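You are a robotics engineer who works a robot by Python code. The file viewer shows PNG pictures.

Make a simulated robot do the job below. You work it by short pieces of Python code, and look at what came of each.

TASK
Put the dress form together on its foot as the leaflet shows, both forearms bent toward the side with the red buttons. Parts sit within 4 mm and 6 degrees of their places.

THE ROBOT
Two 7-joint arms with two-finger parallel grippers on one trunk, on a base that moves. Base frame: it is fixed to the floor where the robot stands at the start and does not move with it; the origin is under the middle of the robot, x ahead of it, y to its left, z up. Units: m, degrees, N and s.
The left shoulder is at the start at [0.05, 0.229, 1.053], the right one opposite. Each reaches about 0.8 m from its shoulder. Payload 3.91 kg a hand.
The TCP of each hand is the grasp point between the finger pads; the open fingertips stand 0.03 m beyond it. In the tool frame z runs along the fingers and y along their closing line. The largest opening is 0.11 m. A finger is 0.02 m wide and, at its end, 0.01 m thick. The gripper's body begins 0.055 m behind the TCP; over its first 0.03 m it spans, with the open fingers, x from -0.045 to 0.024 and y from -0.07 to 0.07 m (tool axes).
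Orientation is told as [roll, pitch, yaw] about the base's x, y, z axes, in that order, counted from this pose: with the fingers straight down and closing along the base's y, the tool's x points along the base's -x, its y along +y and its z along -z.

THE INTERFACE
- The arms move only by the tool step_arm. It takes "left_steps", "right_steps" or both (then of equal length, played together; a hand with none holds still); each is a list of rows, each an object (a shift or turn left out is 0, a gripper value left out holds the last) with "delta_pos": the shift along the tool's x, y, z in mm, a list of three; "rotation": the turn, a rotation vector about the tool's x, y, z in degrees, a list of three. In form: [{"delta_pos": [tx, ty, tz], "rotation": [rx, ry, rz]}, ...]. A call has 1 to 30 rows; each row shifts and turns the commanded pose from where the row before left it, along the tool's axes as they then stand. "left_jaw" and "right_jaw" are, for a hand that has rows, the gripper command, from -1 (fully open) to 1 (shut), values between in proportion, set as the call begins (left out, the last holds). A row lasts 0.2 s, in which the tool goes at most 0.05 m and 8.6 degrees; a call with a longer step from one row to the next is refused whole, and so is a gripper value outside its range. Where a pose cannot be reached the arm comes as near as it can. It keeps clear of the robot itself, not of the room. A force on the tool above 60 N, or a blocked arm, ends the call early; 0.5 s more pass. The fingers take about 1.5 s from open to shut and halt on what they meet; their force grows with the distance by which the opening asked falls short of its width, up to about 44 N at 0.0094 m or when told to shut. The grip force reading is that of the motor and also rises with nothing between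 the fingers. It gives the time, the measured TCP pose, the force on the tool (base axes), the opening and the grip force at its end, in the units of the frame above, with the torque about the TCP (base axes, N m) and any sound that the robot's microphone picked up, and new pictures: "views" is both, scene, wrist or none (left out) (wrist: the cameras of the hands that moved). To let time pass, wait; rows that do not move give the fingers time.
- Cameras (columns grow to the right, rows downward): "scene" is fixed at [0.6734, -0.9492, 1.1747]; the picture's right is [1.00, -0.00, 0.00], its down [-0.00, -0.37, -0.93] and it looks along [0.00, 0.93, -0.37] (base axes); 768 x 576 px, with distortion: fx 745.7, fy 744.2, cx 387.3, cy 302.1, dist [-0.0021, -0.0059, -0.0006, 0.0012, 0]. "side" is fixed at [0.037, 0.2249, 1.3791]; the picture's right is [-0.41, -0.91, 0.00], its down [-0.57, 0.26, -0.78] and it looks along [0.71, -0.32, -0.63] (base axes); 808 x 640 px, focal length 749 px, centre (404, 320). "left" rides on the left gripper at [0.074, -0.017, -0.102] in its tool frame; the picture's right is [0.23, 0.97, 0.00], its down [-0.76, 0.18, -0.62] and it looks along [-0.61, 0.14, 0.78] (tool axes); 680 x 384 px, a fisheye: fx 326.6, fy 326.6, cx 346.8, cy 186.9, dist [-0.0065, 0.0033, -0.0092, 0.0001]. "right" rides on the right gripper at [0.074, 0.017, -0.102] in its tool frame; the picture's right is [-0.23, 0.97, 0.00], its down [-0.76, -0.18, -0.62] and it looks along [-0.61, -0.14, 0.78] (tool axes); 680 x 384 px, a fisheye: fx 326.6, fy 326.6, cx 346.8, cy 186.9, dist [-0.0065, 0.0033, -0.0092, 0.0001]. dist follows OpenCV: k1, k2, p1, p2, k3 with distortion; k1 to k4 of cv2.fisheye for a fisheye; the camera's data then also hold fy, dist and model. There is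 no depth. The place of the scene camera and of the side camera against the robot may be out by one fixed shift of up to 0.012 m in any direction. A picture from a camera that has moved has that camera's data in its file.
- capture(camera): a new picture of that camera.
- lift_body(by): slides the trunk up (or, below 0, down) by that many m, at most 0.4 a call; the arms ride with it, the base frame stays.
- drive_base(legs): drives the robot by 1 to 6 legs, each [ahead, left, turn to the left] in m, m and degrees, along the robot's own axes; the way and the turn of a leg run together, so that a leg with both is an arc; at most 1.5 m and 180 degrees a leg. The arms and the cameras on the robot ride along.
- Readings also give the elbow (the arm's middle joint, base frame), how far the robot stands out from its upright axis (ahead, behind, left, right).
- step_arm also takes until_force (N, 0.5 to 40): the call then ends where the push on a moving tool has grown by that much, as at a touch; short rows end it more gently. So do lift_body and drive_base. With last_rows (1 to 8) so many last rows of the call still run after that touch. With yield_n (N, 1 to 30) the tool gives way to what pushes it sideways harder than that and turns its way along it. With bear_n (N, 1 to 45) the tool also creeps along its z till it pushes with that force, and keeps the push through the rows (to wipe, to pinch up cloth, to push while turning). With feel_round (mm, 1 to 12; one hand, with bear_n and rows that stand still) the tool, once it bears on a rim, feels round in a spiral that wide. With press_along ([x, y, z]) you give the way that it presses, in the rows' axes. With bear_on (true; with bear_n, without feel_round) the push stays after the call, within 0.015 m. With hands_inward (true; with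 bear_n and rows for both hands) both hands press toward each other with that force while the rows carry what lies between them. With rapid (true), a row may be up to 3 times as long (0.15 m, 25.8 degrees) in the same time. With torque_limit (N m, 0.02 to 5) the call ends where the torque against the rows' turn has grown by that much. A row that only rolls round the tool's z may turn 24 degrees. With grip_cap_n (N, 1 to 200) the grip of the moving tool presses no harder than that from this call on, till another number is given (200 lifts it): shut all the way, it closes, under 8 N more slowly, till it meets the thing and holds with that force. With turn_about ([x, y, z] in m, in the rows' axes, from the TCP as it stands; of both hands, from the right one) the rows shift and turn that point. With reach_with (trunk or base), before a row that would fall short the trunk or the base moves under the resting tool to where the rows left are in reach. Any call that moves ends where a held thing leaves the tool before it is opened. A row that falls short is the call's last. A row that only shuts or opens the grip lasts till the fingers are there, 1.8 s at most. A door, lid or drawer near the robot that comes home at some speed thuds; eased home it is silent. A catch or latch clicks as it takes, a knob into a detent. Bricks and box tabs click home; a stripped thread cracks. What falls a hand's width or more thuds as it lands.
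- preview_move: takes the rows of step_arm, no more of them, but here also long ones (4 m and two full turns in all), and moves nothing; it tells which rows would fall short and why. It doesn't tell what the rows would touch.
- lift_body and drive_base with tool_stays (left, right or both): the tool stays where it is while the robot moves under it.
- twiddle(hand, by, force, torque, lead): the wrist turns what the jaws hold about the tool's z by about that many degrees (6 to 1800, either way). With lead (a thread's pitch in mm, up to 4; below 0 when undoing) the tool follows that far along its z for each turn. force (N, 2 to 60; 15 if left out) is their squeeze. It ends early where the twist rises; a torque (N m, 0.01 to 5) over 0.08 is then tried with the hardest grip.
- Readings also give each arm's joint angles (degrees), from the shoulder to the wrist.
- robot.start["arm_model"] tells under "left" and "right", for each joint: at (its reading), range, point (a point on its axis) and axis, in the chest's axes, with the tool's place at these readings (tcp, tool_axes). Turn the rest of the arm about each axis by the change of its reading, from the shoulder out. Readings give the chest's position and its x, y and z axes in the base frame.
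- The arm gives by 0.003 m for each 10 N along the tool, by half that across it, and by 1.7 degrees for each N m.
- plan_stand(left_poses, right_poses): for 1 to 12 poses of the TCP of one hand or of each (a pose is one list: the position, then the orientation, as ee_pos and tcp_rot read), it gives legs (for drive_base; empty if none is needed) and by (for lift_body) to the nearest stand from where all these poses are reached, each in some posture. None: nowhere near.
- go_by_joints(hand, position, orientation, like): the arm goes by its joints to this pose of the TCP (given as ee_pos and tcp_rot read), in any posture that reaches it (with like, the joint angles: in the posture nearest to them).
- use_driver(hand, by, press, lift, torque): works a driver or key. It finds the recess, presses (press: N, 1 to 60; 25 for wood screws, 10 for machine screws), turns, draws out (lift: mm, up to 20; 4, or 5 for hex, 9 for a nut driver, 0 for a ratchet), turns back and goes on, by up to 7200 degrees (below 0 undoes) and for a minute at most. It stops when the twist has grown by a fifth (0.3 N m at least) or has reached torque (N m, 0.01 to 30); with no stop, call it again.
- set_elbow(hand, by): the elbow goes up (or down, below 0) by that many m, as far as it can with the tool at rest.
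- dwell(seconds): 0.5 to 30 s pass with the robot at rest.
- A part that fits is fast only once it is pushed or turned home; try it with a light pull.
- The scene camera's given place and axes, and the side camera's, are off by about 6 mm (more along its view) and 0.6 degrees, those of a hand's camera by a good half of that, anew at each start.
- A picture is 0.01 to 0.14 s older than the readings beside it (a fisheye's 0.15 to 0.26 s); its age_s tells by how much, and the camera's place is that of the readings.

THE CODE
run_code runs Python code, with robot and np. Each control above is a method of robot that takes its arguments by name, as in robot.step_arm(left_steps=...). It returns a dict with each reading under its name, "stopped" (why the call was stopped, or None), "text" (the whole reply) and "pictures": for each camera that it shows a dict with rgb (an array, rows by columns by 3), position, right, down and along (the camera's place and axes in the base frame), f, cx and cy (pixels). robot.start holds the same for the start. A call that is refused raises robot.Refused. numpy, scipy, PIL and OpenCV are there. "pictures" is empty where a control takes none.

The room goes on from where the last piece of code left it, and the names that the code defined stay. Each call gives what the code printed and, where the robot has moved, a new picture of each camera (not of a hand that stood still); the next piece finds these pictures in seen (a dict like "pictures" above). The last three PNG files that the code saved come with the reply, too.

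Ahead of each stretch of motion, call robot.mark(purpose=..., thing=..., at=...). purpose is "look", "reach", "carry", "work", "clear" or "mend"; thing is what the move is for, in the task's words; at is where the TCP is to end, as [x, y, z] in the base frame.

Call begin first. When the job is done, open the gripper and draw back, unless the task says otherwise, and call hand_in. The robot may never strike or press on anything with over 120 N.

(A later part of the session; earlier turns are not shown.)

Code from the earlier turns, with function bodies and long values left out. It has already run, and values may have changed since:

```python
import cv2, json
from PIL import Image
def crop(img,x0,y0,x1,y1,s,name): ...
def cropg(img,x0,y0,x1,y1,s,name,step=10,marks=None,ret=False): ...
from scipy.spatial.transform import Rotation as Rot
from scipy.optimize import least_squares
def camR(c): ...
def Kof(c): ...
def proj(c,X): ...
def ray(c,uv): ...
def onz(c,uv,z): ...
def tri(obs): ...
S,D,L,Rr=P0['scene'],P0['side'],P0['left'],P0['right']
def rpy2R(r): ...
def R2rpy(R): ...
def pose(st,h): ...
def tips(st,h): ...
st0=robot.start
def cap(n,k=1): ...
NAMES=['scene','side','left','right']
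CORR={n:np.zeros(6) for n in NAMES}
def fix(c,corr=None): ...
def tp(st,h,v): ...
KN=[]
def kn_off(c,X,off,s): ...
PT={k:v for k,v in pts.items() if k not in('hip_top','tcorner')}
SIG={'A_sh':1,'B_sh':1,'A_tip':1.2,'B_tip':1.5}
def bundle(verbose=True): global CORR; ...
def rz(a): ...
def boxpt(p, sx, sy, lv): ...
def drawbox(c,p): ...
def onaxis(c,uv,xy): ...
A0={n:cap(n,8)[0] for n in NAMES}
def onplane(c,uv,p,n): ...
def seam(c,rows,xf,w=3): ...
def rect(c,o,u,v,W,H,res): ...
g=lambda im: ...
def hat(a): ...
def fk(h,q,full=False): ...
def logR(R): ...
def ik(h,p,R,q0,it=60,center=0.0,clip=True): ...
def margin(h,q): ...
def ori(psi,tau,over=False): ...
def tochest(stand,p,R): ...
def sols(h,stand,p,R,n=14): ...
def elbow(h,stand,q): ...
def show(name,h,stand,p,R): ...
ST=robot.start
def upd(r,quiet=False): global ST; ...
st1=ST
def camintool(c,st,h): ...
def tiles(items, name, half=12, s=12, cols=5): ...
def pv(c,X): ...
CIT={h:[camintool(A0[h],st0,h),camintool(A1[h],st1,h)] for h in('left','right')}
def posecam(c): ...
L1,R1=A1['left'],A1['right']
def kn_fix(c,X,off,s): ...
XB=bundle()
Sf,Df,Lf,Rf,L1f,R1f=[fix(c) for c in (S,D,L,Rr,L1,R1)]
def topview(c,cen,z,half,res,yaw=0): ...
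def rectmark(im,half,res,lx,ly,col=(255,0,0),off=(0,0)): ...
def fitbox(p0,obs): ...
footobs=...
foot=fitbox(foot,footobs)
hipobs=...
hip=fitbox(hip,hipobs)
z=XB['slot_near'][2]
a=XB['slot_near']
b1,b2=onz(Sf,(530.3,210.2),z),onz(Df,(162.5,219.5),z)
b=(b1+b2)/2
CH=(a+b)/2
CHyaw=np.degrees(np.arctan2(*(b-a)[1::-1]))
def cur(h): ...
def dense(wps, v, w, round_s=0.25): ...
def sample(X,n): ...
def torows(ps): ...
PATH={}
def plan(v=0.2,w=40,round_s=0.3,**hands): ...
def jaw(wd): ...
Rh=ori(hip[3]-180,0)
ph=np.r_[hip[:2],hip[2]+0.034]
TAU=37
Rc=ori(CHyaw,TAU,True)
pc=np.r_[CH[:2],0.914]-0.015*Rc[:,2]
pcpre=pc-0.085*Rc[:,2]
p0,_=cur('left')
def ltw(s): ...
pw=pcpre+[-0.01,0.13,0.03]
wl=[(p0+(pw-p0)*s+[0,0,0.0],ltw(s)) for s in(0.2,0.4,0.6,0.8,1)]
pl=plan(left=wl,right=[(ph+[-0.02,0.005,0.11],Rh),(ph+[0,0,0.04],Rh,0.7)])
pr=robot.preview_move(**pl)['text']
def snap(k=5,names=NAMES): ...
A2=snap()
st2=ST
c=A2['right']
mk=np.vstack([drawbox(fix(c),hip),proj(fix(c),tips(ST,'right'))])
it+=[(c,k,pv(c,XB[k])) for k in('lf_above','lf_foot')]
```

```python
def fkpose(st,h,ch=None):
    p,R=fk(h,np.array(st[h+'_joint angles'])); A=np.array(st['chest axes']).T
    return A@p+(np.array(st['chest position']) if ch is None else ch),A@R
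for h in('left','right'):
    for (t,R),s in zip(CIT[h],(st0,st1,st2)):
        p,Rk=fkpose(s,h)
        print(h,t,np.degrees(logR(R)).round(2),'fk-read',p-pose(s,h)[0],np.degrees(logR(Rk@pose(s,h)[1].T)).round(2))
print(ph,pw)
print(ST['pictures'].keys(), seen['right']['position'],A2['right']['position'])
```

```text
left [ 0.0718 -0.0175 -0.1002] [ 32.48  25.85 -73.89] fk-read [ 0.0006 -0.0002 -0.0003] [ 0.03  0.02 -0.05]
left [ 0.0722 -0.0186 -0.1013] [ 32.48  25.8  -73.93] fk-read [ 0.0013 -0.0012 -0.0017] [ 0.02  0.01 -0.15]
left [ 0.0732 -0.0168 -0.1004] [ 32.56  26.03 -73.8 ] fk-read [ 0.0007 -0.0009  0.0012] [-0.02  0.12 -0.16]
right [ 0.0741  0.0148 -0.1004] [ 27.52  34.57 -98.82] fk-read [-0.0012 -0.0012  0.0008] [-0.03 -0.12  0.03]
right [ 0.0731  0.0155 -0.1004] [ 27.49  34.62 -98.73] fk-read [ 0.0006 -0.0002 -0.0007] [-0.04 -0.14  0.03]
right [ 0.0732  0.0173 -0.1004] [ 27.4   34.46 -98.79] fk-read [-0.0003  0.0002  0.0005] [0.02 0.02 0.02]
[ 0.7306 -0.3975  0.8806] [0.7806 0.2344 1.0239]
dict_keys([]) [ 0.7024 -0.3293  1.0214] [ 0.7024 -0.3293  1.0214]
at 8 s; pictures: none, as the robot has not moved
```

```python
CIT0={h:(np.mean([a for a,b in CIT[h]],0),Rot.from_matrix([b for a,b in CIT[h]]).mean().as_matrix()) for h in CIT}
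def fuse(st,h,c=None):
    ps=[pose(st,h),fkpose(st,h)]
    if c is not None: ps.append(posecam(c.get('raw',c)))
    return np.mean([p for p,R in ps],0),Rot.from_matrix([R for p,R in ps]).mean().as_matrix()
def setcam(c,p,R):
    t,Rc=CIT0[c['name']]; c['tp'],c['tR']=p,R; c['position']=p+R@t; c['right'],c['down'],c['along']=Rc@R.T; return c
def attach(c,st):
    if 'raw' not in c: c['raw']={k:v for k,v in c.items() if k!='rgb'}
    p,R=fuse(st,c['name'],c); c['tp0'],c['tR0']=p,R; c['w']=st[c['name']+'_width']; return setcam(c,p,R)
for cs,s in (((L,Rr,A0['left'],A0['right']),st0),((L1,R1),st1),((A2['left'],A2['right']),st2)):
    for c in cs: attach(c,s)
def snap(k=5,names=NAMES):
    A={n:cap(n,k)[0] for n in names}
    for h in('left','right'):
        if h in A: CIT[h].append(camintool(A[h],ST,h)); attach(A[h],ST)
    return A
L2,R2=A2['left'],A2['right']
# known points: (observing cam, hand view, tool point, uv, sigma)
KT=[]
for (c,X,uv,s),(hv,stt) in zip(KN[8:],[(Rr,st0),(Rr,st0),(L,st0),(L,st0),(L,st0),(L,st0),(Rr,st0),(L1,st1),(R1,st1),(R1,st1),(L1,st1),(L1,st1),(R1,st1)]):
    p,R=pose(stt,hv['name']); KT.append((c,hv,R.T@(X-p),uv,s))
def kt_add(c,hv,stt,v,off,s): KT.append((c,hv,np.array(v),pv(c,tp(stt,hv['name'],v))+off,s))
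kt_add(S,R2,st2,(0,-.038,.03),(-2.8,-2.6),0.8); kt_add(S,R2,st2,(0,.038,.03),(-2.1,-2.5),0.8)
kt_add(D,R2,st2,(0,-.038,.03),(0.1,-0.2),0.7); kt_add(D,R2,st2,(0,.038,.03),(-0.2,-0.4),0.7)
PAD=[]
for c,uvs in ((L,[(233.5,102),(232,139.5),(466,150.5),(450.5,181)]),(Rr,[(233,145.5),(248,176.5),(465.7,99),(467,136)]),(R2,[(274.8,135.2),(288,167.5),(419.2,106.3),None])):
    for sg,uv in zip([(1,-1),(-1,-1),(1,1),(-1,1)],uvs):
        if uv: PAD.append((c,sg,np.array(uv),0.7 if sg[0]>0 else 1.3))
hipobs+=[(R2,(1,1,0),(315.5,92.7)),(R2,(1,-1,0),(376.6,80.2)),(R2,(1,1,1),(310.6,113.8)),(R2,(1,-1,1),(381,99)),(R2,(1,1,2),(314.3,118.3)),(R2,(1,-1,2),(378.8,105.7)),(R2,(-1,1,2),(321.3,146)),(R2,(-1,-1,2),(383.8,134.2)),(R2,(-1,-1,1),(387.2,133.6))]
PT['slot_far']=[(S,(530.3,210.2)),(D,(163.9,219.7)),(L2,(466.2,122))]
PT['purple'].append((L2,(132.8,134.2))); PT['green'].append((L2,(92.2,271))); PT['lf_tl'].append((L2,(665,222.8))); PT['lf_above'].append((R2,(537.8,168.1)))
PT['slot_near'].append((L2,(441.2,263.2)))
BOX={'foot':[foot,footobs],'hip':[hip,hipobs]}
def bundle2(verbose=True):
    global CORR,PADP
    keys=list(PT); X0=np.array([tri([(fix(c),uv) for c,uv in PT[k]])[0] for k in keys])
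    allc=[c for k in keys for c,_ in PT[k]]+[x[1] for x in KT]+[o[0] for bb in BOX.values() for o in bb[1]]
    HV=list({id(c):c for c in allc if c['name'] in CIT0}.values()); nh=len(HV); nb=len(BOX); o1=26; o2=o1+6*nh; o3=o2+8*nb
    def f(p,rep=False):
        corr={n:p[6*i:6*i+6] for i,n in enumerate(NAMES)}; X=p[o3:].reshape(-1,3); r=[]; cache={}
        for i,c in enumerate(HV):
            d=p[o1+6*i:o1+6*i+6]; setcam(c,c['tp0']+d[:3],cv2.Rodrigues(d[3:].copy())[0]@c['tR0']); r.append(d/np.array([.0005]*3+[.001]*3))
        def fc(c):
            k=id(c) if c['name'] in CIT0 else c['name']
            if k not in cache: cache[k]=fix(c,corr)
            return cache[k]
        def add(lab,e,s):
            r.append(e/s)
            if rep and np.abs(e).max()>1.0: print('  big',lab,e.round(1))
        for c,hv,v,uv,s in KT: add('kt '+c['name'],proj(fc(c),hv['tp']+hv['tR']@v)[0]-uv,s)
        for c,sg,uv,s in PAD: add('pad '+c['name'],proj(fc(c),c['tp']+c['tR']@[sg[0]*(.0097+p[24]),sg[1]*c['w']/2,.03+p[25]])[0]-uv,s)
        r.append(p[24:26]/.0005)
        for k,x in zip(keys,X):
            for c,uv in PT[k]: add(k+' '+c['name'],proj(fc(c),x)[0]-uv,SIG.get(k,0.5))
        for j,(k,bb) in enumerate(BOX.items()):
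            q=p[o2+8*j:o2+8*j+8]; r.append([(q[7]-.0022)/.0004])
            for c,kk,uv in bb[1]: add(k+' '+c['name']+str(kk),proj(fc(c),boxpt(q,*kk))[0]-uv,0.6)
        for n in NAMES: r.append(corr[n]/((1 if n in('scene','side') else 0.55)*np.array([.005,.005,.008,.008,.008,.008])))
        return np.concatenate(r)
    p0=np.r_[np.concatenate([CORR[n] for n in NAMES]),0,0,np.zeros(6*nh),np.concatenate([bb[0] for bb in BOX.values()]),X0.ravel()]
    res=least_squares(f,p0,loss='soft_l1',f_scale=1.5,x_scale='jac',max_nfev=15); f(res.x,verbose)
    CORR={n:res.x[6*i:6*i+6] for i,n in enumerate(NAMES)}; PADP=res.x[24:26]
    for j,k in enumerate(BOX): BOX[k][0]=res.x[o2+8*j:o2+8*j+8]; print(k,BOX[k][0])
    for i,n in enumerate(NAMES): print(n,(CORR[n][:3]*1000).round(1),np.degrees(CORR[n][3:]).round(2))
    print('pad',PADP,'views',[(c['name'],((c['tp']-c['tp0'])*1000).round(1)) for c in HV])
    return dict(zip(keys,res.x[o3:].reshape(-1,3)))
def boxpt(p,sx,sy,lv):
    ch=p[7] if lv==2 else 0
    z=[0,p[6]-0.003,p[6]][lv]; a=np.radians(p[3]); x,y=sx*(p[4]/2-ch),sy*(p[5]/2-ch)
    return p[:3]+np.array([x*np.cos(a)-y*np.sin(a),x*np.sin(a)+y*np.cos(a),z])
import time; t0=time.time()
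XB=bundle2(); print(time.time()-t0)
for k in('foot_top','slot_near','slot_far','A_sh','A_hook1','A_hook2','B_sh','B_hook1','B_hook2','leaf'): print(k,XB[k])
hip=BOX['hip'][0]; foot=BOX['foot'][0]
print('tcp',R2['tp'],R2rpy(R2['tR']),'hip in tool',R2['tR'].T@(hip[:3]-R2['tp']))
```

```text
big kt side [-1.1  0.4]
  big kt side [ 1.3 -0.3]
  big kt side [ 1.1 -0.2]
  big pad right [-1.1  0.3]
  big B_tip side [-0.3 -1.3]
  big B_tip left [ 1.1 -0.6]
  big lf_tr left [ 0.1 -1. ]
  big hip right(-1, 1, 2) [ 1.  -0.2]
foot [ 0.6124 -0.0439  0.7943  5.1411  0.0158  0.026   0.0348  0.0021]
hip [  0.7324  -0.3991   0.8448 126.0887   0.0197   0.0358   0.0317   0.0017]
scene [2.  1.1 1.1] [ 0.31 -0.18 -0.07]
side [-1.1 -0.7  4.2] [ 0.01 -0.15  0.37]
left [-0.7 -2.9 -0.6] [ 0.2   0.06 -0.01]
right [-0.7  0.4  0.1] [-0.09 -0.32  0.4 ]
pad [-0.    -0.001] views [('left', array([-0.2,  0.2,  0.1])), ('right', array([0.5, 0. , 0.1])), ('right', array([-0.2,  0.3,  0.1])), ('left', array([ 0.6, -0.5, -0.3])), ('left', array([-0.4, -0.1,  0.1])), ('right', array([-0.2,  0.1, -0.1]))]
10.946197748184204
foot_top [ 0.6119 -0.0438  0.8287]
slot_near [0.7865 0.1013 0.8794]
slot_far [0.9024 0.1645 0.879 ]
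A_sh [ 0.5396 -0.305   0.7417]
A_hook1 [ 0.5393 -0.2934  0.7944]
A_hook2 [ 0.5447 -0.3134  0.7948]
B_sh [0.4202 0.156  0.7422]
B_hook1 [0.4208 0.1654 0.7945]
B_hook2 [0.4262 0.1464 0.7942]
leaf [ 0.8118 -0.094   0.7242]
tcp [ 0.7317 -0.3978  0.9208] [  0.0078   0.2474 -53.6837] hip in tool [-0.0018 -0.0002  0.0759]
at 8 s; pictures: none, as the robot has not moved
```

```python
EST={'left':(L2['tp'],L2['tR']),'right':(R2['tp'],R2['tR'])}
def cur(h): return EST[h]
def brief(r,hs=('left','right')):
    print('t',r['time'],'stopped',r['stopped'],'chest',r['chest position'])
    for h in hs: print(' ',h,EST[h][0],R2rpy(EST[h][1]).round(1),'F',r[h+'_contact_force'],'T',r[h+'_torque'],'w',r[h+'_width'],r[h+'_finger_force'],'q',r[h+'_joint angles'])
    for ln in r['text'].split('\n'):
        if not any(ln.startswith(x) for x in('time','left_','right_','left joints','right joints','trunk','robot x','stands','chest')): print('  >',ln)
        elif 'mean' in ln: print('  >',ln)
def after(r,hs=('left','right')):
    upd(r,True)
    for h in('left','right'):
        c,_=cap(h); EST[h]=fuse(r,h,c); CIT[h].append(camintool(c,r,h))
    brief(r,hs); return r
def go(pl,**kw):
    return after(robot.step_arm(**pl,**kw),[k[:-6] for k in pl])
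def mark(p,t,at): robot.mark(purpose=p,thing=t,at=[float(x) for x in at])
Z=dict(delta_pos=[0,0,0],rotation=[0,0,0])
Rh=ori(hip[3]-180,0); ph=np.r_[hip[:2],hip[2]+0.0325]
mark('reach','hips of the dress form',ph)
r=go(plan(v=0.08,right=[(ph,Rh)]),right_jaw=jaw(0.05))
r=go(dict(right_steps=[Z]),right_jaw=1)
```

```text
right 6 rows, max 14.0 0.1
t 10.2 stopped None chest [0.128, -0.1178, 1.0538]
  right [ 0.7336 -0.3994  0.8783] [  0.1  -0.5 -53.8] F [0.0, 0.2, -0.1] T [0.01, 0.02, -0.02] w 0.0498 0.1 q [94.4, 32.9, -96.1, 56.6, -85.4, 88.7, -102.8]
t 10.9 stopped None chest [0.128, -0.1178, 1.0538]
  right [ 0.7334 -0.3998  0.8782] [ -0.   -0.5 -53.8] F [0.5, 0.3, 0.4] T [0.01, 0.05, 0.05] w 0.0359 44.1 q [94.4, 32.9, -96.1, 56.5, -85.4, 88.8, -102.8]
  > left_mean force: [0.06, 0.05, 0.46]
  > right_mean force: [-0.08, -0.27, 0.08]
at 11 s; pictures: scene, right, side
```

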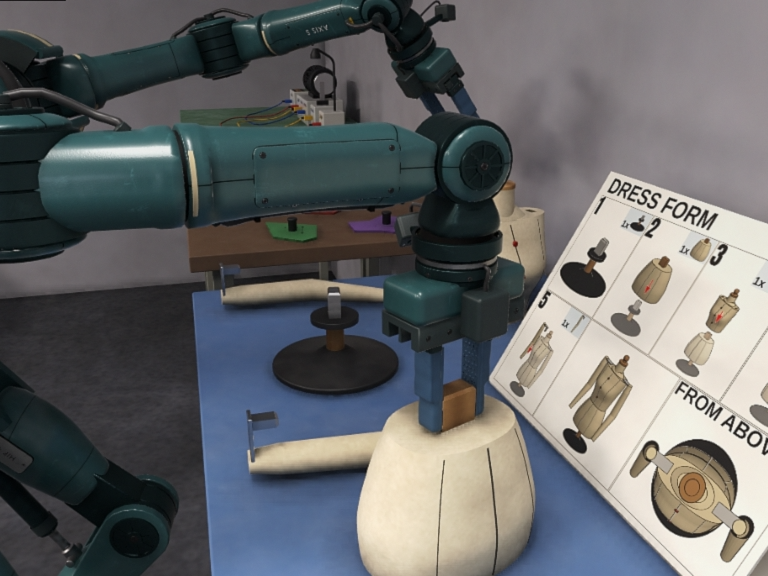

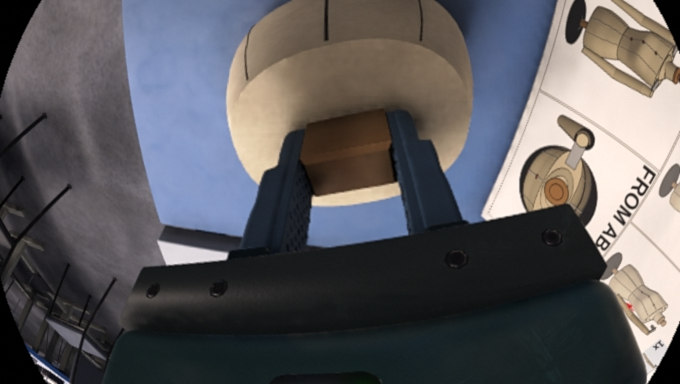

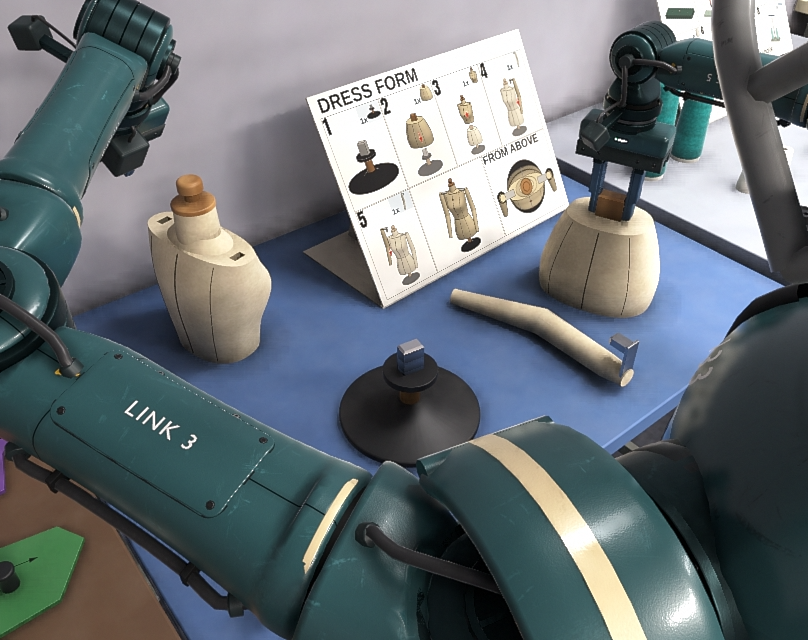

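```python
A3=snap(3,['scene','side','right']); st3=ST
ZT=0.7225
pg=(EST['right'][0]+np.array([0.7336,-0.3994,0.8783]))/2; Rg=EST['right'][1]
HIN=(Rg.T@(np.r_[hip[:2],ZT]-pg),Rg.T@rz(hip[3]-180)); print(HIN[0])
def tool_for(IN,p,R):
    Rt=R@IN[1].T; return np.array(p)-Rt@IN[0],Rt
FY=5.3
y0=hip[3]-180
w1=tool_for(HIN,np.r_[hip[:2],ZT+0.06],rz(y0))
w2=tool_for(HIN,np.r_[0.6*hip[:2]+0.4*foot[:2],0.865],rz(0.55*y0+0.45*FY))
w3=tool_for(HIN,np.r_[foot[:2],0.865],rz(FY))
w4=tool_for(HIN,np.r_[foot[:2],0.845],rz(FY))
pl=plan(v=0.15,right=[w1+(0.7,),w2,w3,w4+(0.3,)])
pr=robot.preview_move(**pl)['text']; print(pr,w4[0])
if 'every row' in pr:
    mark('carry','hips of the dress form',tool_for(HIN,foot[:3],rz(FY))[0])
    r=go(pl)
```

```text
[ 0.0025 -0.0005  0.1557]
right 22 rows, max 29.1 4.5
every row is in reach [ 0.6134 -0.0432  1.0008]
t 14.9 stopped stopped in row 19 (right hand): the held thing left the tool; the commanded pose is now the measured one chest [0.127, -0.1173, 1.053]
  right [ 0.6145 -0.0461  1.0164] [-0.1 -0.5  4.6] F [0.8, 0.2, -0.3] T [-0.03, 0.01, 0.01] w 0.0002 34.0 q [107.1, -4.1, -86.0, 59.1, -77.1, 100.8, -119.7]
  > stopped in row 19 (right hand): the held thing left the tool; the commanded pose is now the measured one
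at 15 s; pictures: scene, right, side
```

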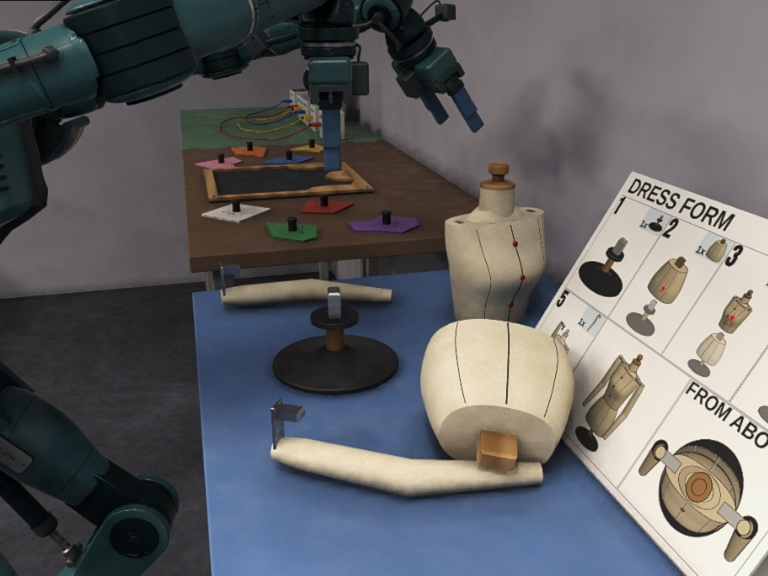

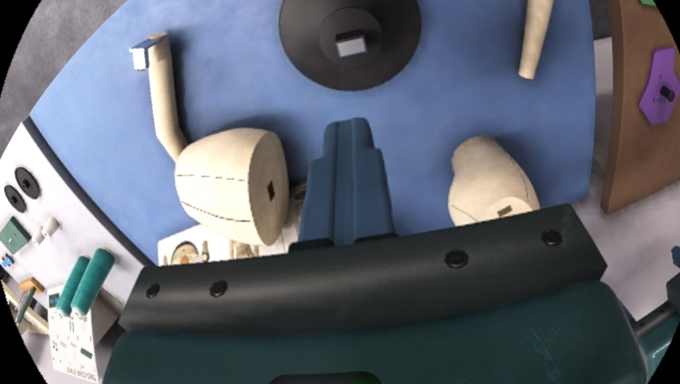

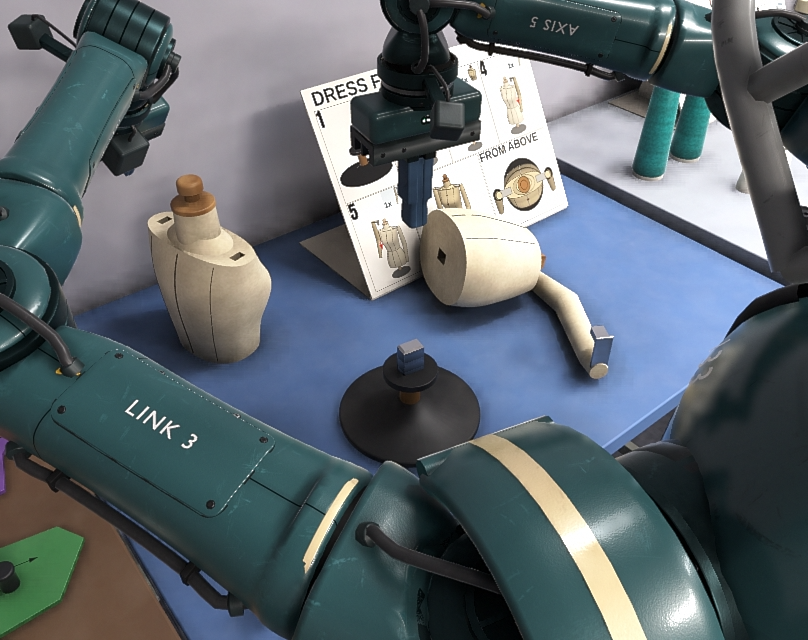

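```python
print(ST['text'])
A4=snap(6); st4=ST
cropg(A4['scene']['rgb'],260,300,600,520,4,'a.png')
cropg(A4['side']['rgb'],350,190,630,390,5,'b.png')
a=cropg(A4['right']['rgb'],120,20,320,270,4,'',ret=True)
b_=cropg(g(A3['right']['rgb']),260,30,440,280,4,'',ret=True)
Image.fromarray(np.hstack([a,b_])).save('c.png')
```

```text
time: 14.9
left_ee_pos: [0.7821, 0.233, 1.0226]
left_tcp_rot: [0.0, 36.9, -151.3]
left_contact_force: [-0.3, 0.2, -1.0]
left_torque: [-0.03, -0.01, -0.03]
left_width: 0.0851
left_finger_force: 0.1
left_joint angles: [103.4, 41.6, -89.6, 69.8, -114.5, 81.6, 56.5]
left_elbow: [0.4192, 0.3023, 1.1096]
right_ee_pos: [0.6155, -0.0464, 1.0165]
right_tcp_rot: [-0.1, -0.5, 4.6]
right_contact_force: [0.8, 0.2, -0.3]
right_torque: [-0.03, 0.01, 0.01]
right_width: 0.0002
right_finger_force: 34.0
right_joint angles: [107.1, -4.1, -86.0, 59.1, -77.1, 100.8, -119.7]
right_elbow: [0.4727, -0.3029, 1.1427]
right joints allow a turn about the tool's z of: [300.0, -50.0]
trunk travel left (down, up): [-0.273, 0.23]
robot x, y, heading: [0.1301, -0.1168, -0.3]
stands out: [0.702, 0.295, 0.48, 0.295]
chest position: [0.127, -0.1173, 1.053]
chest axes: [[1.0, -0.0001, -0.0001], [0.0001, 1.0, -0.0001], [0.0001, 0.0001, 1.0]]
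stopped in row 19 (right hand): the held thing left the tool; the commanded pose is now the measured one
at 15 s; pictures: a.png, b.png, c.png
```

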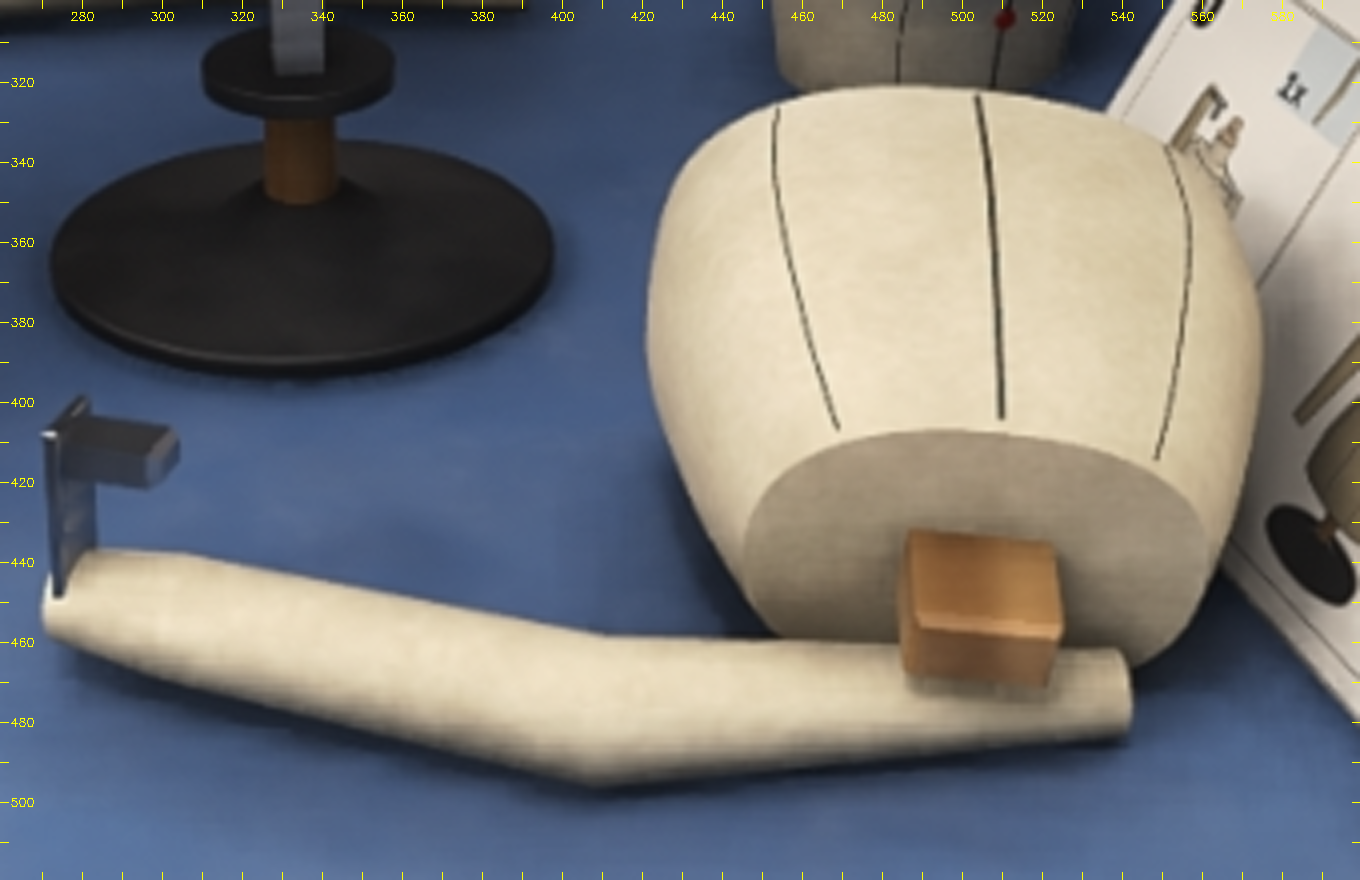

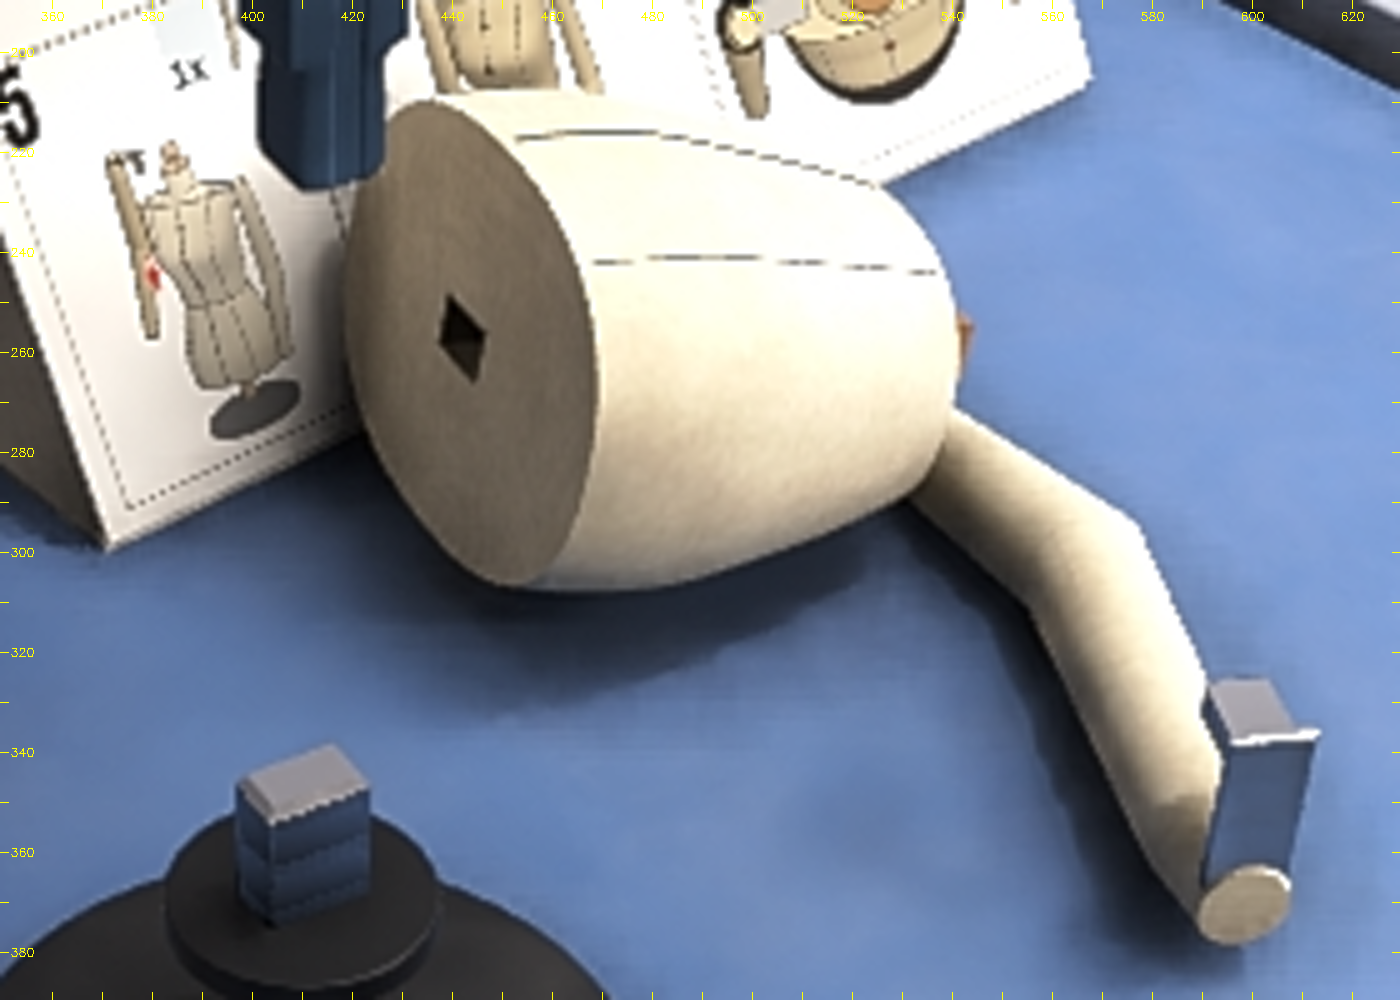

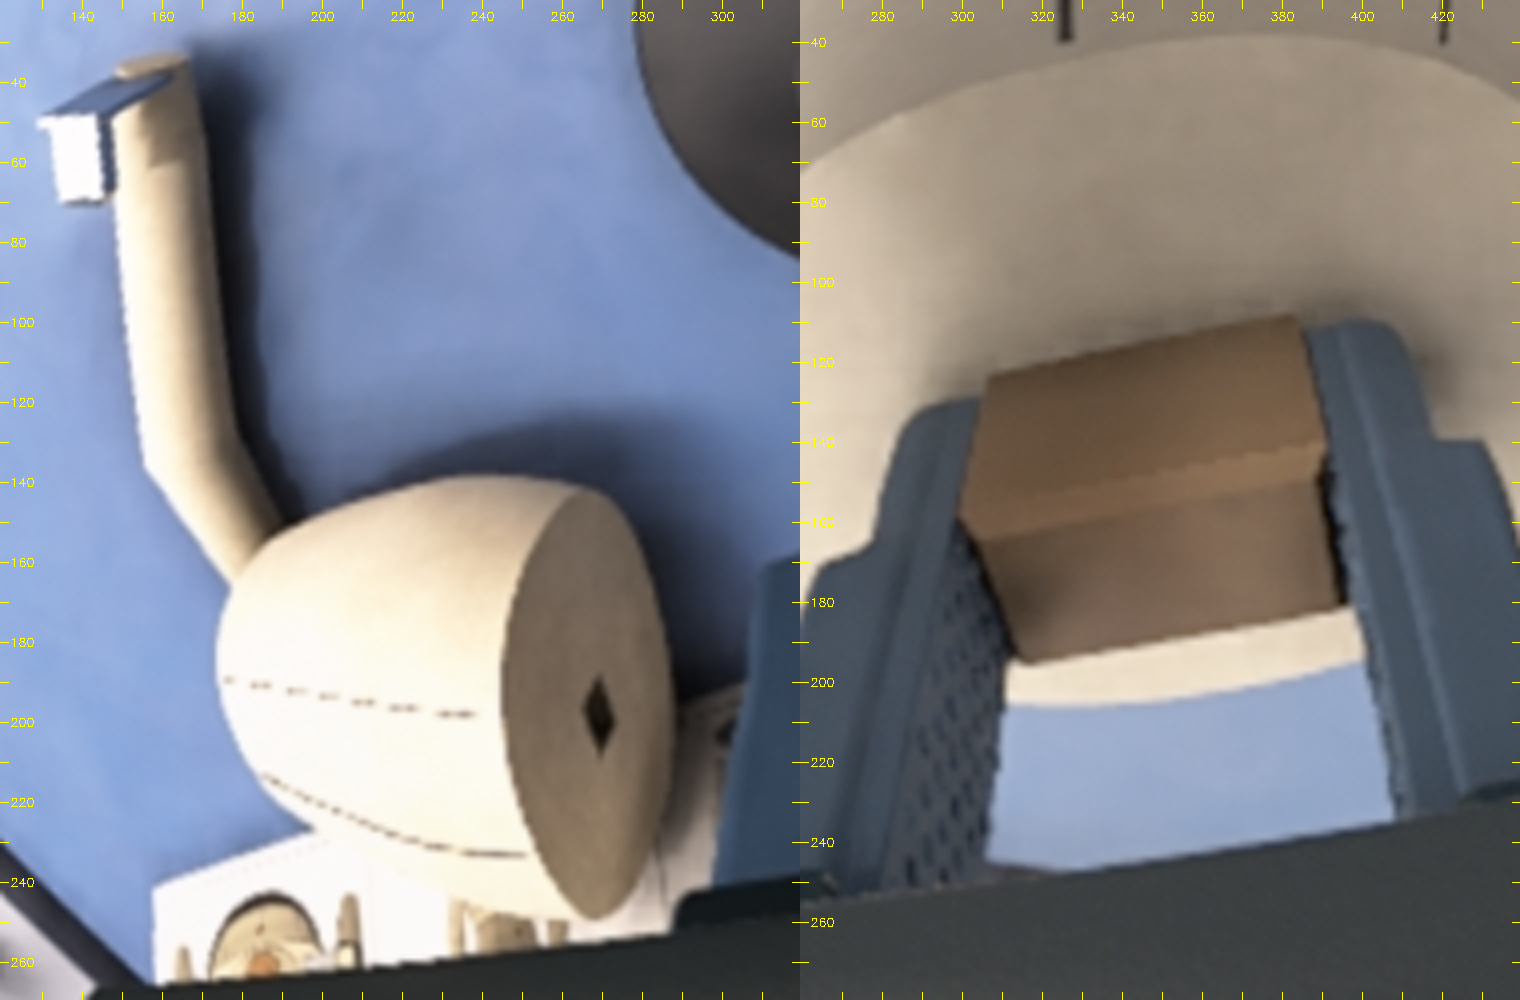

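```python
R4=A4['right']; HH=0.1223
def ten(sx,sy,lv): return boxpt(np.array([0,0,HH,0,.0197,.0358,.0317,.0019]),sx,sy,lv)
def fitpose(p0,R0_,obs,extra=None,x0=()):
    def f(p):
        R=Rot.from_rotvec(p[3:6]).as_matrix()@R0_
        r=[(proj(fix(c),p[:3]+R@np.array(v(p[6:]) if callable(v) else v))[0]-uv)/s for c,v,uv,s in obs]
        if extra: r.append(extra(p[:3],R,p[6:]))
        return np.concatenate(r)
    res=least_squares(f,np.r_[p0,0,0,0,x0],x_scale='jac'); p=res.x; R=Rot.from_rotvec(p[3:6]).as_matrix()@R0_
    sd=np.sqrt(np.diag(np.linalg.pinv(res.jac.T@res.jac)))
    print('p',p[:3],'x',p[6:],'sd',(sd[:3]*1000).round(1),np.degrees(sd[3:6]).round(1),'\nres',res.fun.round(1)); return p[:3],R,p[6:]
sock=lambda a,b:(lambda x:[a*x[0]/2,b*x[1]/2,0])
obs=[(S,ten(1,1,0),(486,432),.5),(S,ten(1,-1,0),(523,434.8),.5),(S,ten(1,1,1),(487,453.5),.7),(S,ten(1,-1,1),(525,456),.5),(S,ten(-1,1,2),(488,468.5),.8),(S,ten(-1,-1,2),(521.3,471),.7),
(S,[.0455,0,.118],(510,404.3),1),(S,[.060,0,.004],(503.7,323),1),(D,[.060,0,.004],(452.5,217.3),1),(R4,[.060,0,.004],(251,243),1.5),(R4,[.0455,0,.118],(185,222.5),1.5),
(D,sock(1,-1),(439.7,248),.5),(D,sock(1,1),(446.7,256.3),.5),(D,sock(-1,1),(444.3,266),.5),(D,sock(-1,-1),(437.2,257.8),.5),
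(R4,sock(-1,1),(269.2,198),.5),(R4,sock(-1,-1),(273.3,210),.5),(R4,sock(1,-1),(269.6,219),.5),(R4,sock(1,1),(265,207),.5)]
hp,hR,x=fitpose([.8,-.18,.79],np.array([[0,0,1],[-1,0,0],[0,-1,0.]]).T,obs,x0=[.017,.027])
print(hR); print('tenon base',hp+hR@[0,0,HH],'tenon top',hp+hR@[0,0,HH+.0317])
for k,v in {'sh':[(D,(598.3,370.5)),(R4,(157.3,35.7)),(S,(276,447))],'hook1':[(D,(595.3,338)),(S,(280,398.7))],'hook2':[(D,(613.3,336.3)),(S,(271,408)),(R4,(128.8,49.5))],
 'elbow':[(D,(566,303)),(S,(409,477)),(R4,(167,133))],'leaf':[(D,(371,299.5))],'lf_tl':[(S,(632,171)),(D,(301,90.5))]}.items():
    if len(v)>1: print(k,*tri([(fix(c),uv) for c,uv in v]))
print('tip',onz(fix(S),(542,473),.7335),'leaf',onz(fix(D),(371,299.5),.724),onz(fix(D),(568,205),.724),'was',XB['leaf'],onz(fix(D),(569.5,206),.724))
```

```text
p [ 0.8212 -0.1867  0.7841] x [0.0177 0.023 ] sd [0.7 0.5 0.7] [0.4 0.6 0.3] 
res [  4.4   1.4   2.9   1.2  -0.7  -1.9  -2.   -1.7  -0.   -0.5  -0.2  -0.3  -2.4  -1.    7.9   4.8  -0.5  -0.7  -0.7  -6.3  -1.4  -7.1  -0.5  -9.5  -5.6  -7.8
  -6.   -6.3  -0.5  -8.3   1.1  -8.3  -3.8  -7.5  -4.7  -9.3   0.7 -10.3]
[[-0.0515 -0.9828 -0.1772]
 [-0.1585  0.1832 -0.9702]
 [ 0.986  -0.0219 -0.1652]]
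tenon base [ 0.7995 -0.3054  0.7639] tenon top [ 0.7939 -0.3361  0.7587]
sh [ 0.5643 -0.28    0.7419] [-0.3799 -0.0938 -0.6886 -0.7707  0.4917  0.105 ]
hook1 [ 0.5697 -0.2697  0.794 ] [ 0.1821  0.1944  0.1915 -0.1267]
hook2 [ 0.5635 -0.2903  0.7947] [-0.4616  0.0818  0.4158  0.092  -0.7845 -0.5156]
elbow [ 0.7026 -0.326   0.7366] [-0.1013 -0.5435  1.1013 -0.2592 -0.6462 -2.0907]
lf_tl [ 0.9794 -0.0494  0.984 ] [-0.056   0.1227 -0.0324 -0.1427]
tip [ 0.836  -0.3161  0.7335] leaf [ 0.8338 -0.0848  0.724 ] [ 0.944  -0.4935  0.724 ] was [ 0.8118 -0.094   0.7242] [ 0.9402 -0.4939  0.724 ]
at 15 s; pictures: none, as the robot has not moved
```

```python
obs=obs[:9]+[(R4,[.060,0,.004],(251,233.2),1.5),(R4,[.0455,0,.118],(184.5,212.5),1.5)]+obs[11:15]+[(R4,sock(-1,1),(269,188.5),.5),(R4,sock(-1,-1),(273,200),.5),(R4,sock(1,-1),(269.6,208.8),.5),(R4,sock(1,1),(265.3,197),.5)]
hp,hR,x=fitpose(hp,hR,obs,x0=[.017,.027])
print(hR); print('tenon base',hp+hR@[0,0,HH],'tenon top',hp+hR@[0,0,HH+.0317])
# hips body model
HZ=np.array([0,.016,.033,.048,.07,.097,.1223]); HX=np.array([.0595,.0605,.0612,.0605,.056,.0503,.0445]); HY=np.array([.0775,.080,.082,.0808,.075,.067,.0595])
def ring(a,b,z,n=36):
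    t=np.linspace(0,2*np.pi,n,endpoint=False); return np.c_[a*np.cos(t),b*np.sin(t),np.full(n,z)]
HB=np.vstack([ring(a,b_,z) for a,b_,z in zip(HX,HY,HZ)]); TB=np.array([ten(a,b_,l) for a in(-1,1) for b_ in(-1,1) for l in(0,1,2)])
W=hp+np.vstack([HB,TB])@hR.T; print('lowest',W[W[:,2].argmin()])
cropg(A4['scene']['rgb'],400,300,600,500,5,'a.png',marks=proj(fix(S),W))
cropg(A4['side']['rgb'],400,190,570,320,6,'b.png',marks=proj(fix(D),W))
cropg(A4['right']['rgb'],160,130,310,260,6,'c.png',marks=proj(fix(R4),W))
```

```text
p [ 0.8075 -0.1813  0.788 ] x [0.0158 0.0232] sd [0.7 0.4 0.7] [0.5 0.6 0.4] 
res [ 1.8  0.2 -0.9  0.5  1.5 -1.  -0.3 -0.2 -0.1 -0.7 -1.2 -0.4 -0.7  0.   0.8  1.6  1.   0.3 -1.4 -1.4  0.6 -0.6 -0.7 -0.6 -1.8 -1.3 -1.9 -0.6 -0.4 -0.4 -0.1
 -1.  -0.4  0.4 -1.8 -1.1 -1.4 -1.9]
[[ 0.0432 -0.996  -0.0787]
 [-0.218   0.0675 -0.9736]
 [ 0.975   0.0592 -0.2142]]
tenon base [ 0.7978 -0.3003  0.7618] tenon top [ 0.7953 -0.3312  0.755 ]
lowest [ 0.7977 -0.2647  0.7182]
at 15 s; pictures: a.png, b.png, c.png
```

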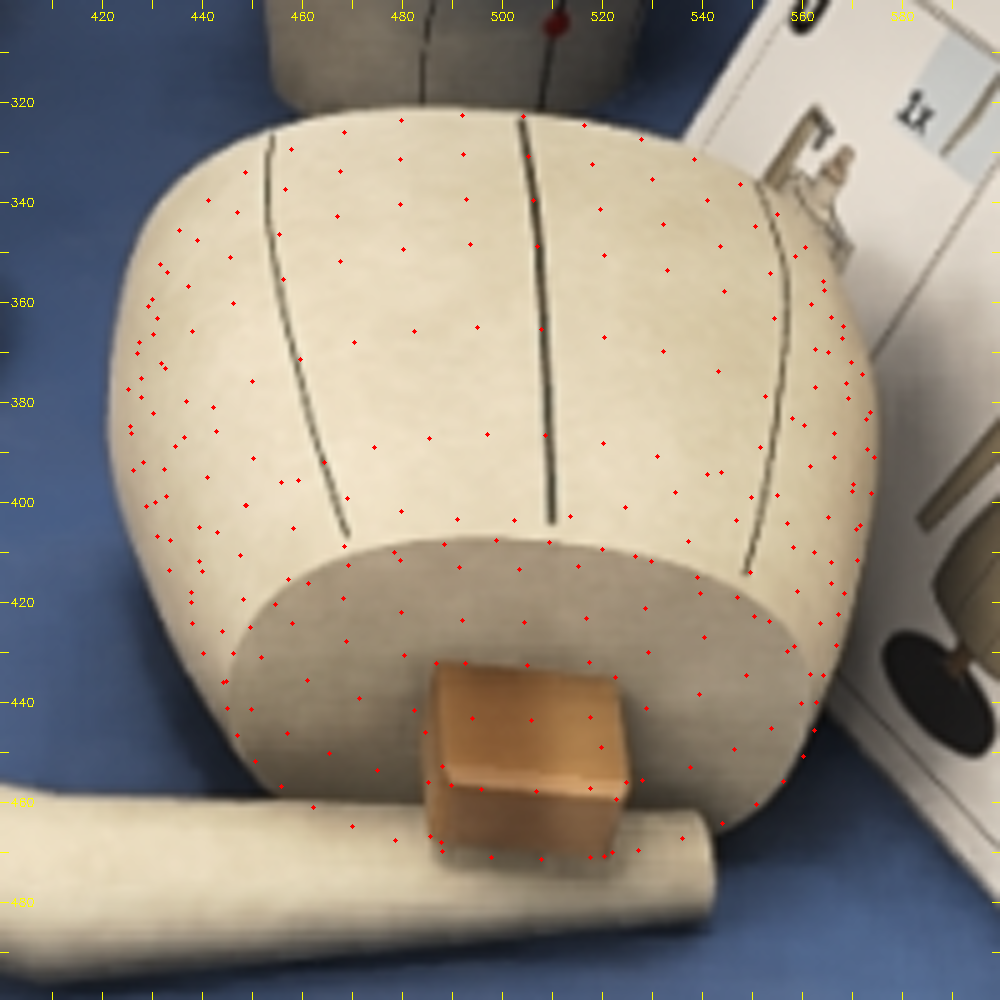

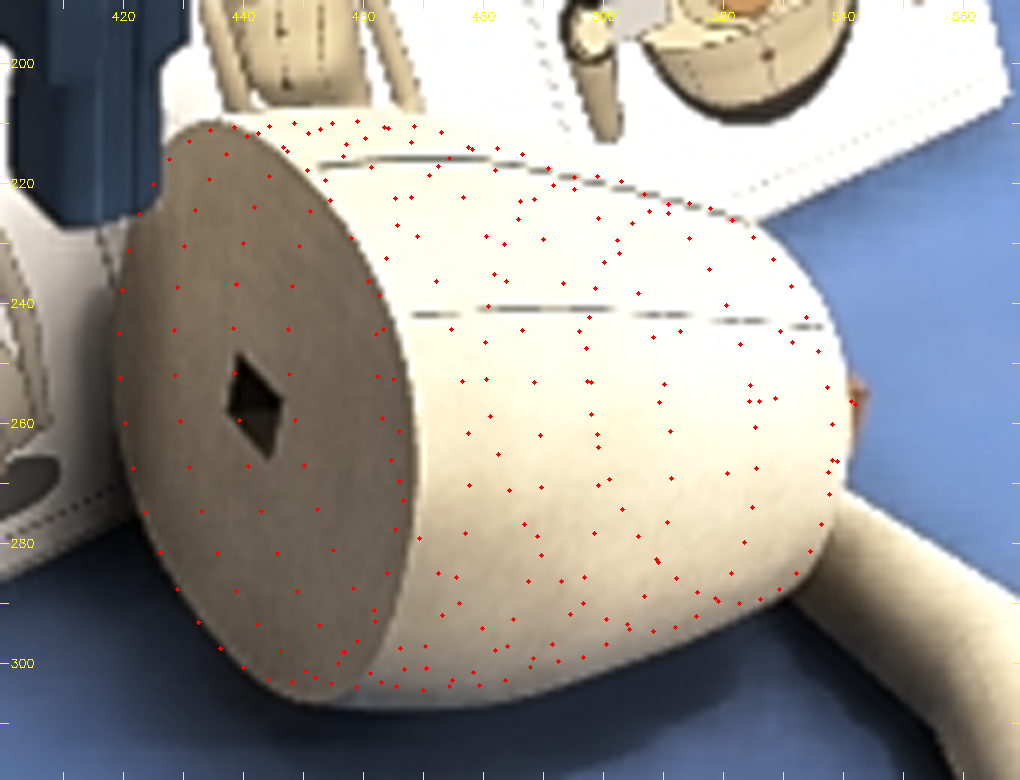

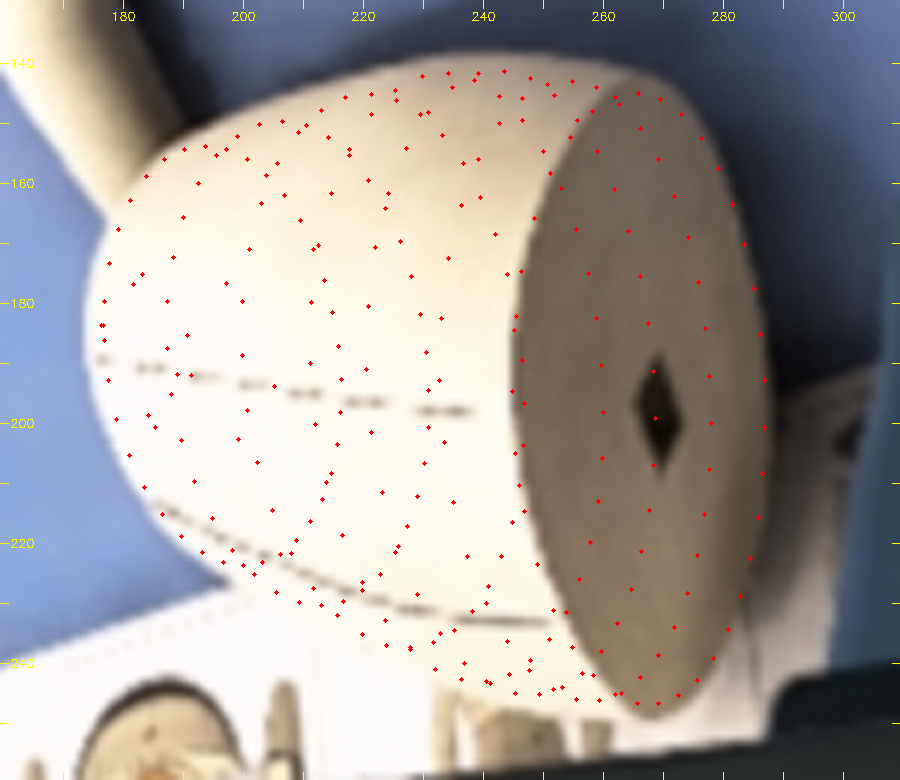

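```python
# seam ends in the upright pose
Q=rz(hip[3]); o=np.r_[hip[:2],ZT]
X,_=tri([(fix(c),uv) for c,uv in PT['hseam_top']]); print('centre seam top',Q.T@(X-o))
print('scene side',Q.T@(onplane(fix(S),(486.7,448),o,Q[:,1])-o))
zs=ZT+0.1175
for c,uv in((S,(443,459.5)),(D,(572.5,222.5)),(D,(630,237.5))): print(Q.T@(onz(fix(c),uv,zs)-o))
t1=[(S,(469,407)),(D,(536.5,244)),(R4,(175.3,189.3))]; t2=[(S,(454,326)),(D,(468.3,242)),(R4,(238,198))]
for t in(t1,t2):
    X,e=tri([(fix(c),uv) for c,uv in t]); print(X,e.round(1),hR.T@(X-hp))
obs2=obs[:6]+[(S,[.0457,0,.1175],(510,404.3),.5)]+[(c,(lambda x:[.0605,0,x[2]]),uv,s) for c,_,uv,s in obs[7:10]]+obs[11:]
obs2+=[(c,(lambda x:[x[3],x[4],.1175]),uv,.6) for c,uv in t1]+[(S,(lambda x:[x[3],-x[4],.1175]),(548.7,414.3),.6)]+[(c,(lambda x:[x[5],x[6],x[2]]),uv,1) for c,uv in t2]
hp,hR,x=fitpose(hp,hR,obs2,extra=lambda p,R,x:[((p+R@[-.0555,0,.07])[2]-ZT)/.001],x0=[.017,.027,.004,.035,.04,.047,.055])
print(hR); print('tenon base',hp+hR@[0,0,HH],'tenon top',hp+hR@[0,0,HH+.0317])
def hipgrasp(beta,x0=-0.001,z0=0.008):
    b=np.radians(beta); z=np.array([-np.sin(b),0,-np.cos(b)]); xx=np.array([np.cos(b),0,-np.sin(b)]); Rt=np.c_[xx,np.cross(z,xx),z]
    return np.array([x0,0,HH+z0])-0.0295*z,Rt
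gp,gR=hipgrasp(32)
stand=(0.19,-0.135,1.053,14.5)
Pg,Rg=hp+hR@gp,hR@gR; print(Pg,R2rpy(Rg))
show('pre','right',stand,Pg-0.05*Rg[:,2],Rg); show('grasp','right',stand,Pg,Rg)
for yaw in(85,135,185):
    show('up%d'%yaw,'right',stand,np.array([.73,-.2,.735])+rz(yaw)@gp,rz(yaw)@gR)
show('place','right',stand,np.array([.612,-.044,.845])+rz(185)@gp,rz(185)@gR)
show('place','right',stand,np.array([.612,-.044,.795])+rz(185)@gp,rz(185)@gR)
```

```text
centre seam top [0.0466 0.0001 0.1182]
scene side [-0.0454  0.      0.1184]
[-0.0359  0.038   0.1175]
[ 0.0379 -0.0394  0.1175]
[0.0353 0.0392 0.1175]
[ 0.761  -0.3051  0.8039] [ 0.3 -0.2  0.   0.3 -0.2 -0.1] [0.0405 0.0389 0.1208]
[ 0.7556 -0.193   0.8421] [ 0.7 -0.2  0.4 -1.3  0.4 -1.7] [0.0531 0.054  0.0039]
p [ 0.8065 -0.1814  0.7888] x [0.0155 0.0234 0.0024 0.0387 0.0396 0.0513 0.0543] sd [0.7 0.4 0.6] [0.4 0.4 0.3] 
res [ 1.9  0.2 -1.   1.1  1.8 -0.8 -0.1  0.8 -0.3 -0.6 -1.5  0.1  0.  -0.2  1.1  0.1  0.3 -0.6 -1.1 -0.7 -0.1 -0.7 -0.8 -1.8 -0.8 -1.2  0.2 -0.5 -1.2 -1.2 -1.
  0.  -2.3 -1.4 -2.5 -2.  -0.2 -2.2 -3.   1.7  2.6 -1.   0.5 -2.   0.5 -0.7 -0.1 -1.2  0.9 -1.8 -3.2]
[[ 0.0624 -0.9954 -0.0723]
 [-0.2265  0.0564 -0.9724]
 [ 0.972   0.0771 -0.222 ]]
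tenon base [ 0.7976 -0.3003  0.7617] tenon top [ 0.7953 -0.3311  0.7546]
[ 0.7962 -0.3357  0.7686] [ -13.2741   70.3788 -105.7724]
pre right (0.19, -0.135, 1.053, 14.5)
     [  63.   58.  -89.   46.  -11.   80. -108.] m 35 elb [ 0.52 -0.55  0.97]
     [ 45.  53. -45.  46. -41.  85. -98.] m 30 elb [ 0.5  -0.54  0.92]
     [ 37.  46. -17.  46. 117. -92.  88.] m 23 elb [ 0.5  -0.52  0.89]
     [  84.   53. -137.   46. -158.  -81.   58.] m 6 elb [ 0.54 -0.53  1.02]
grasp right (0.19, -0.135, 1.053, 14.5)
     [  56.   55.  -76.   50.  -20.   73. -104.] m 42 elb [ 0.52 -0.54  0.95]
     [ 37.  45. -28.  50. 124. -83.  88.] m 32 elb [ 0.5  -0.51  0.89]
     [ 36.  44. -23.  50. -60.  85. -91.] m 30 elb [ 0.49 -0.51  0.88]
     [  84.   50. -136.   50. -157.  -74.   57.] m 7 elb [ 0.55 -0.51  1.02]
up85 right (0.19, -0.135, 1.053, 14.5)
     [ 109.   15. -123.   73.  -75.  100.  -21.] m 15 elb [ 0.59 -0.33  1.14]
     [ 110.   14. -125.   73.  107.  -99.  158.] m 14 elb [ 0.59 -0.33  1.15]
up135 right (0.19, -0.135, 1.053, 14.5)
     [ 111.   27. -117.  101.  -99.   91.  -49.] m 24 elb [ 0.59 -0.4   1.15]
     [ 110.   27. -116.  101.   80.  -92.  131.] m 23 elb [ 0.59 -0.4   1.14]
up185 right (0.19, -0.135, 1.053, 14.5)
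     [  94.   49.  -95.  118. -120.   81.  -98.] m 26 elb [ 0.56 -0.51  1.07]
     [ 74.  48. -71. 118.  52. -93.  74.] m 22 elb [ 0.56 -0.5   1.  ]
place right (0.19, -0.135, 1.053, 14.5)
     [ 125.   15. -103.  113.  -91.   83.  -74.] m 31 elb [ 0.55 -0.34  1.23]
     [ 124.   16. -101.  113.   88.  -84.  106.] m 31 elb [ 0.56 -0.34  1.22]
place right (0.19, -0.135, 1.053, 14.5)
     [ 119.   14. -105.  116.  -98.   82.  -69.] m 28 elb [ 0.57 -0.33  1.2 ]
     [ 116.   15. -103.  116.   80.  -84.  110.] m 28 elb [ 0.58 -0.33  1.18]
at 15 s; pictures: none, as the robot has not moved
```

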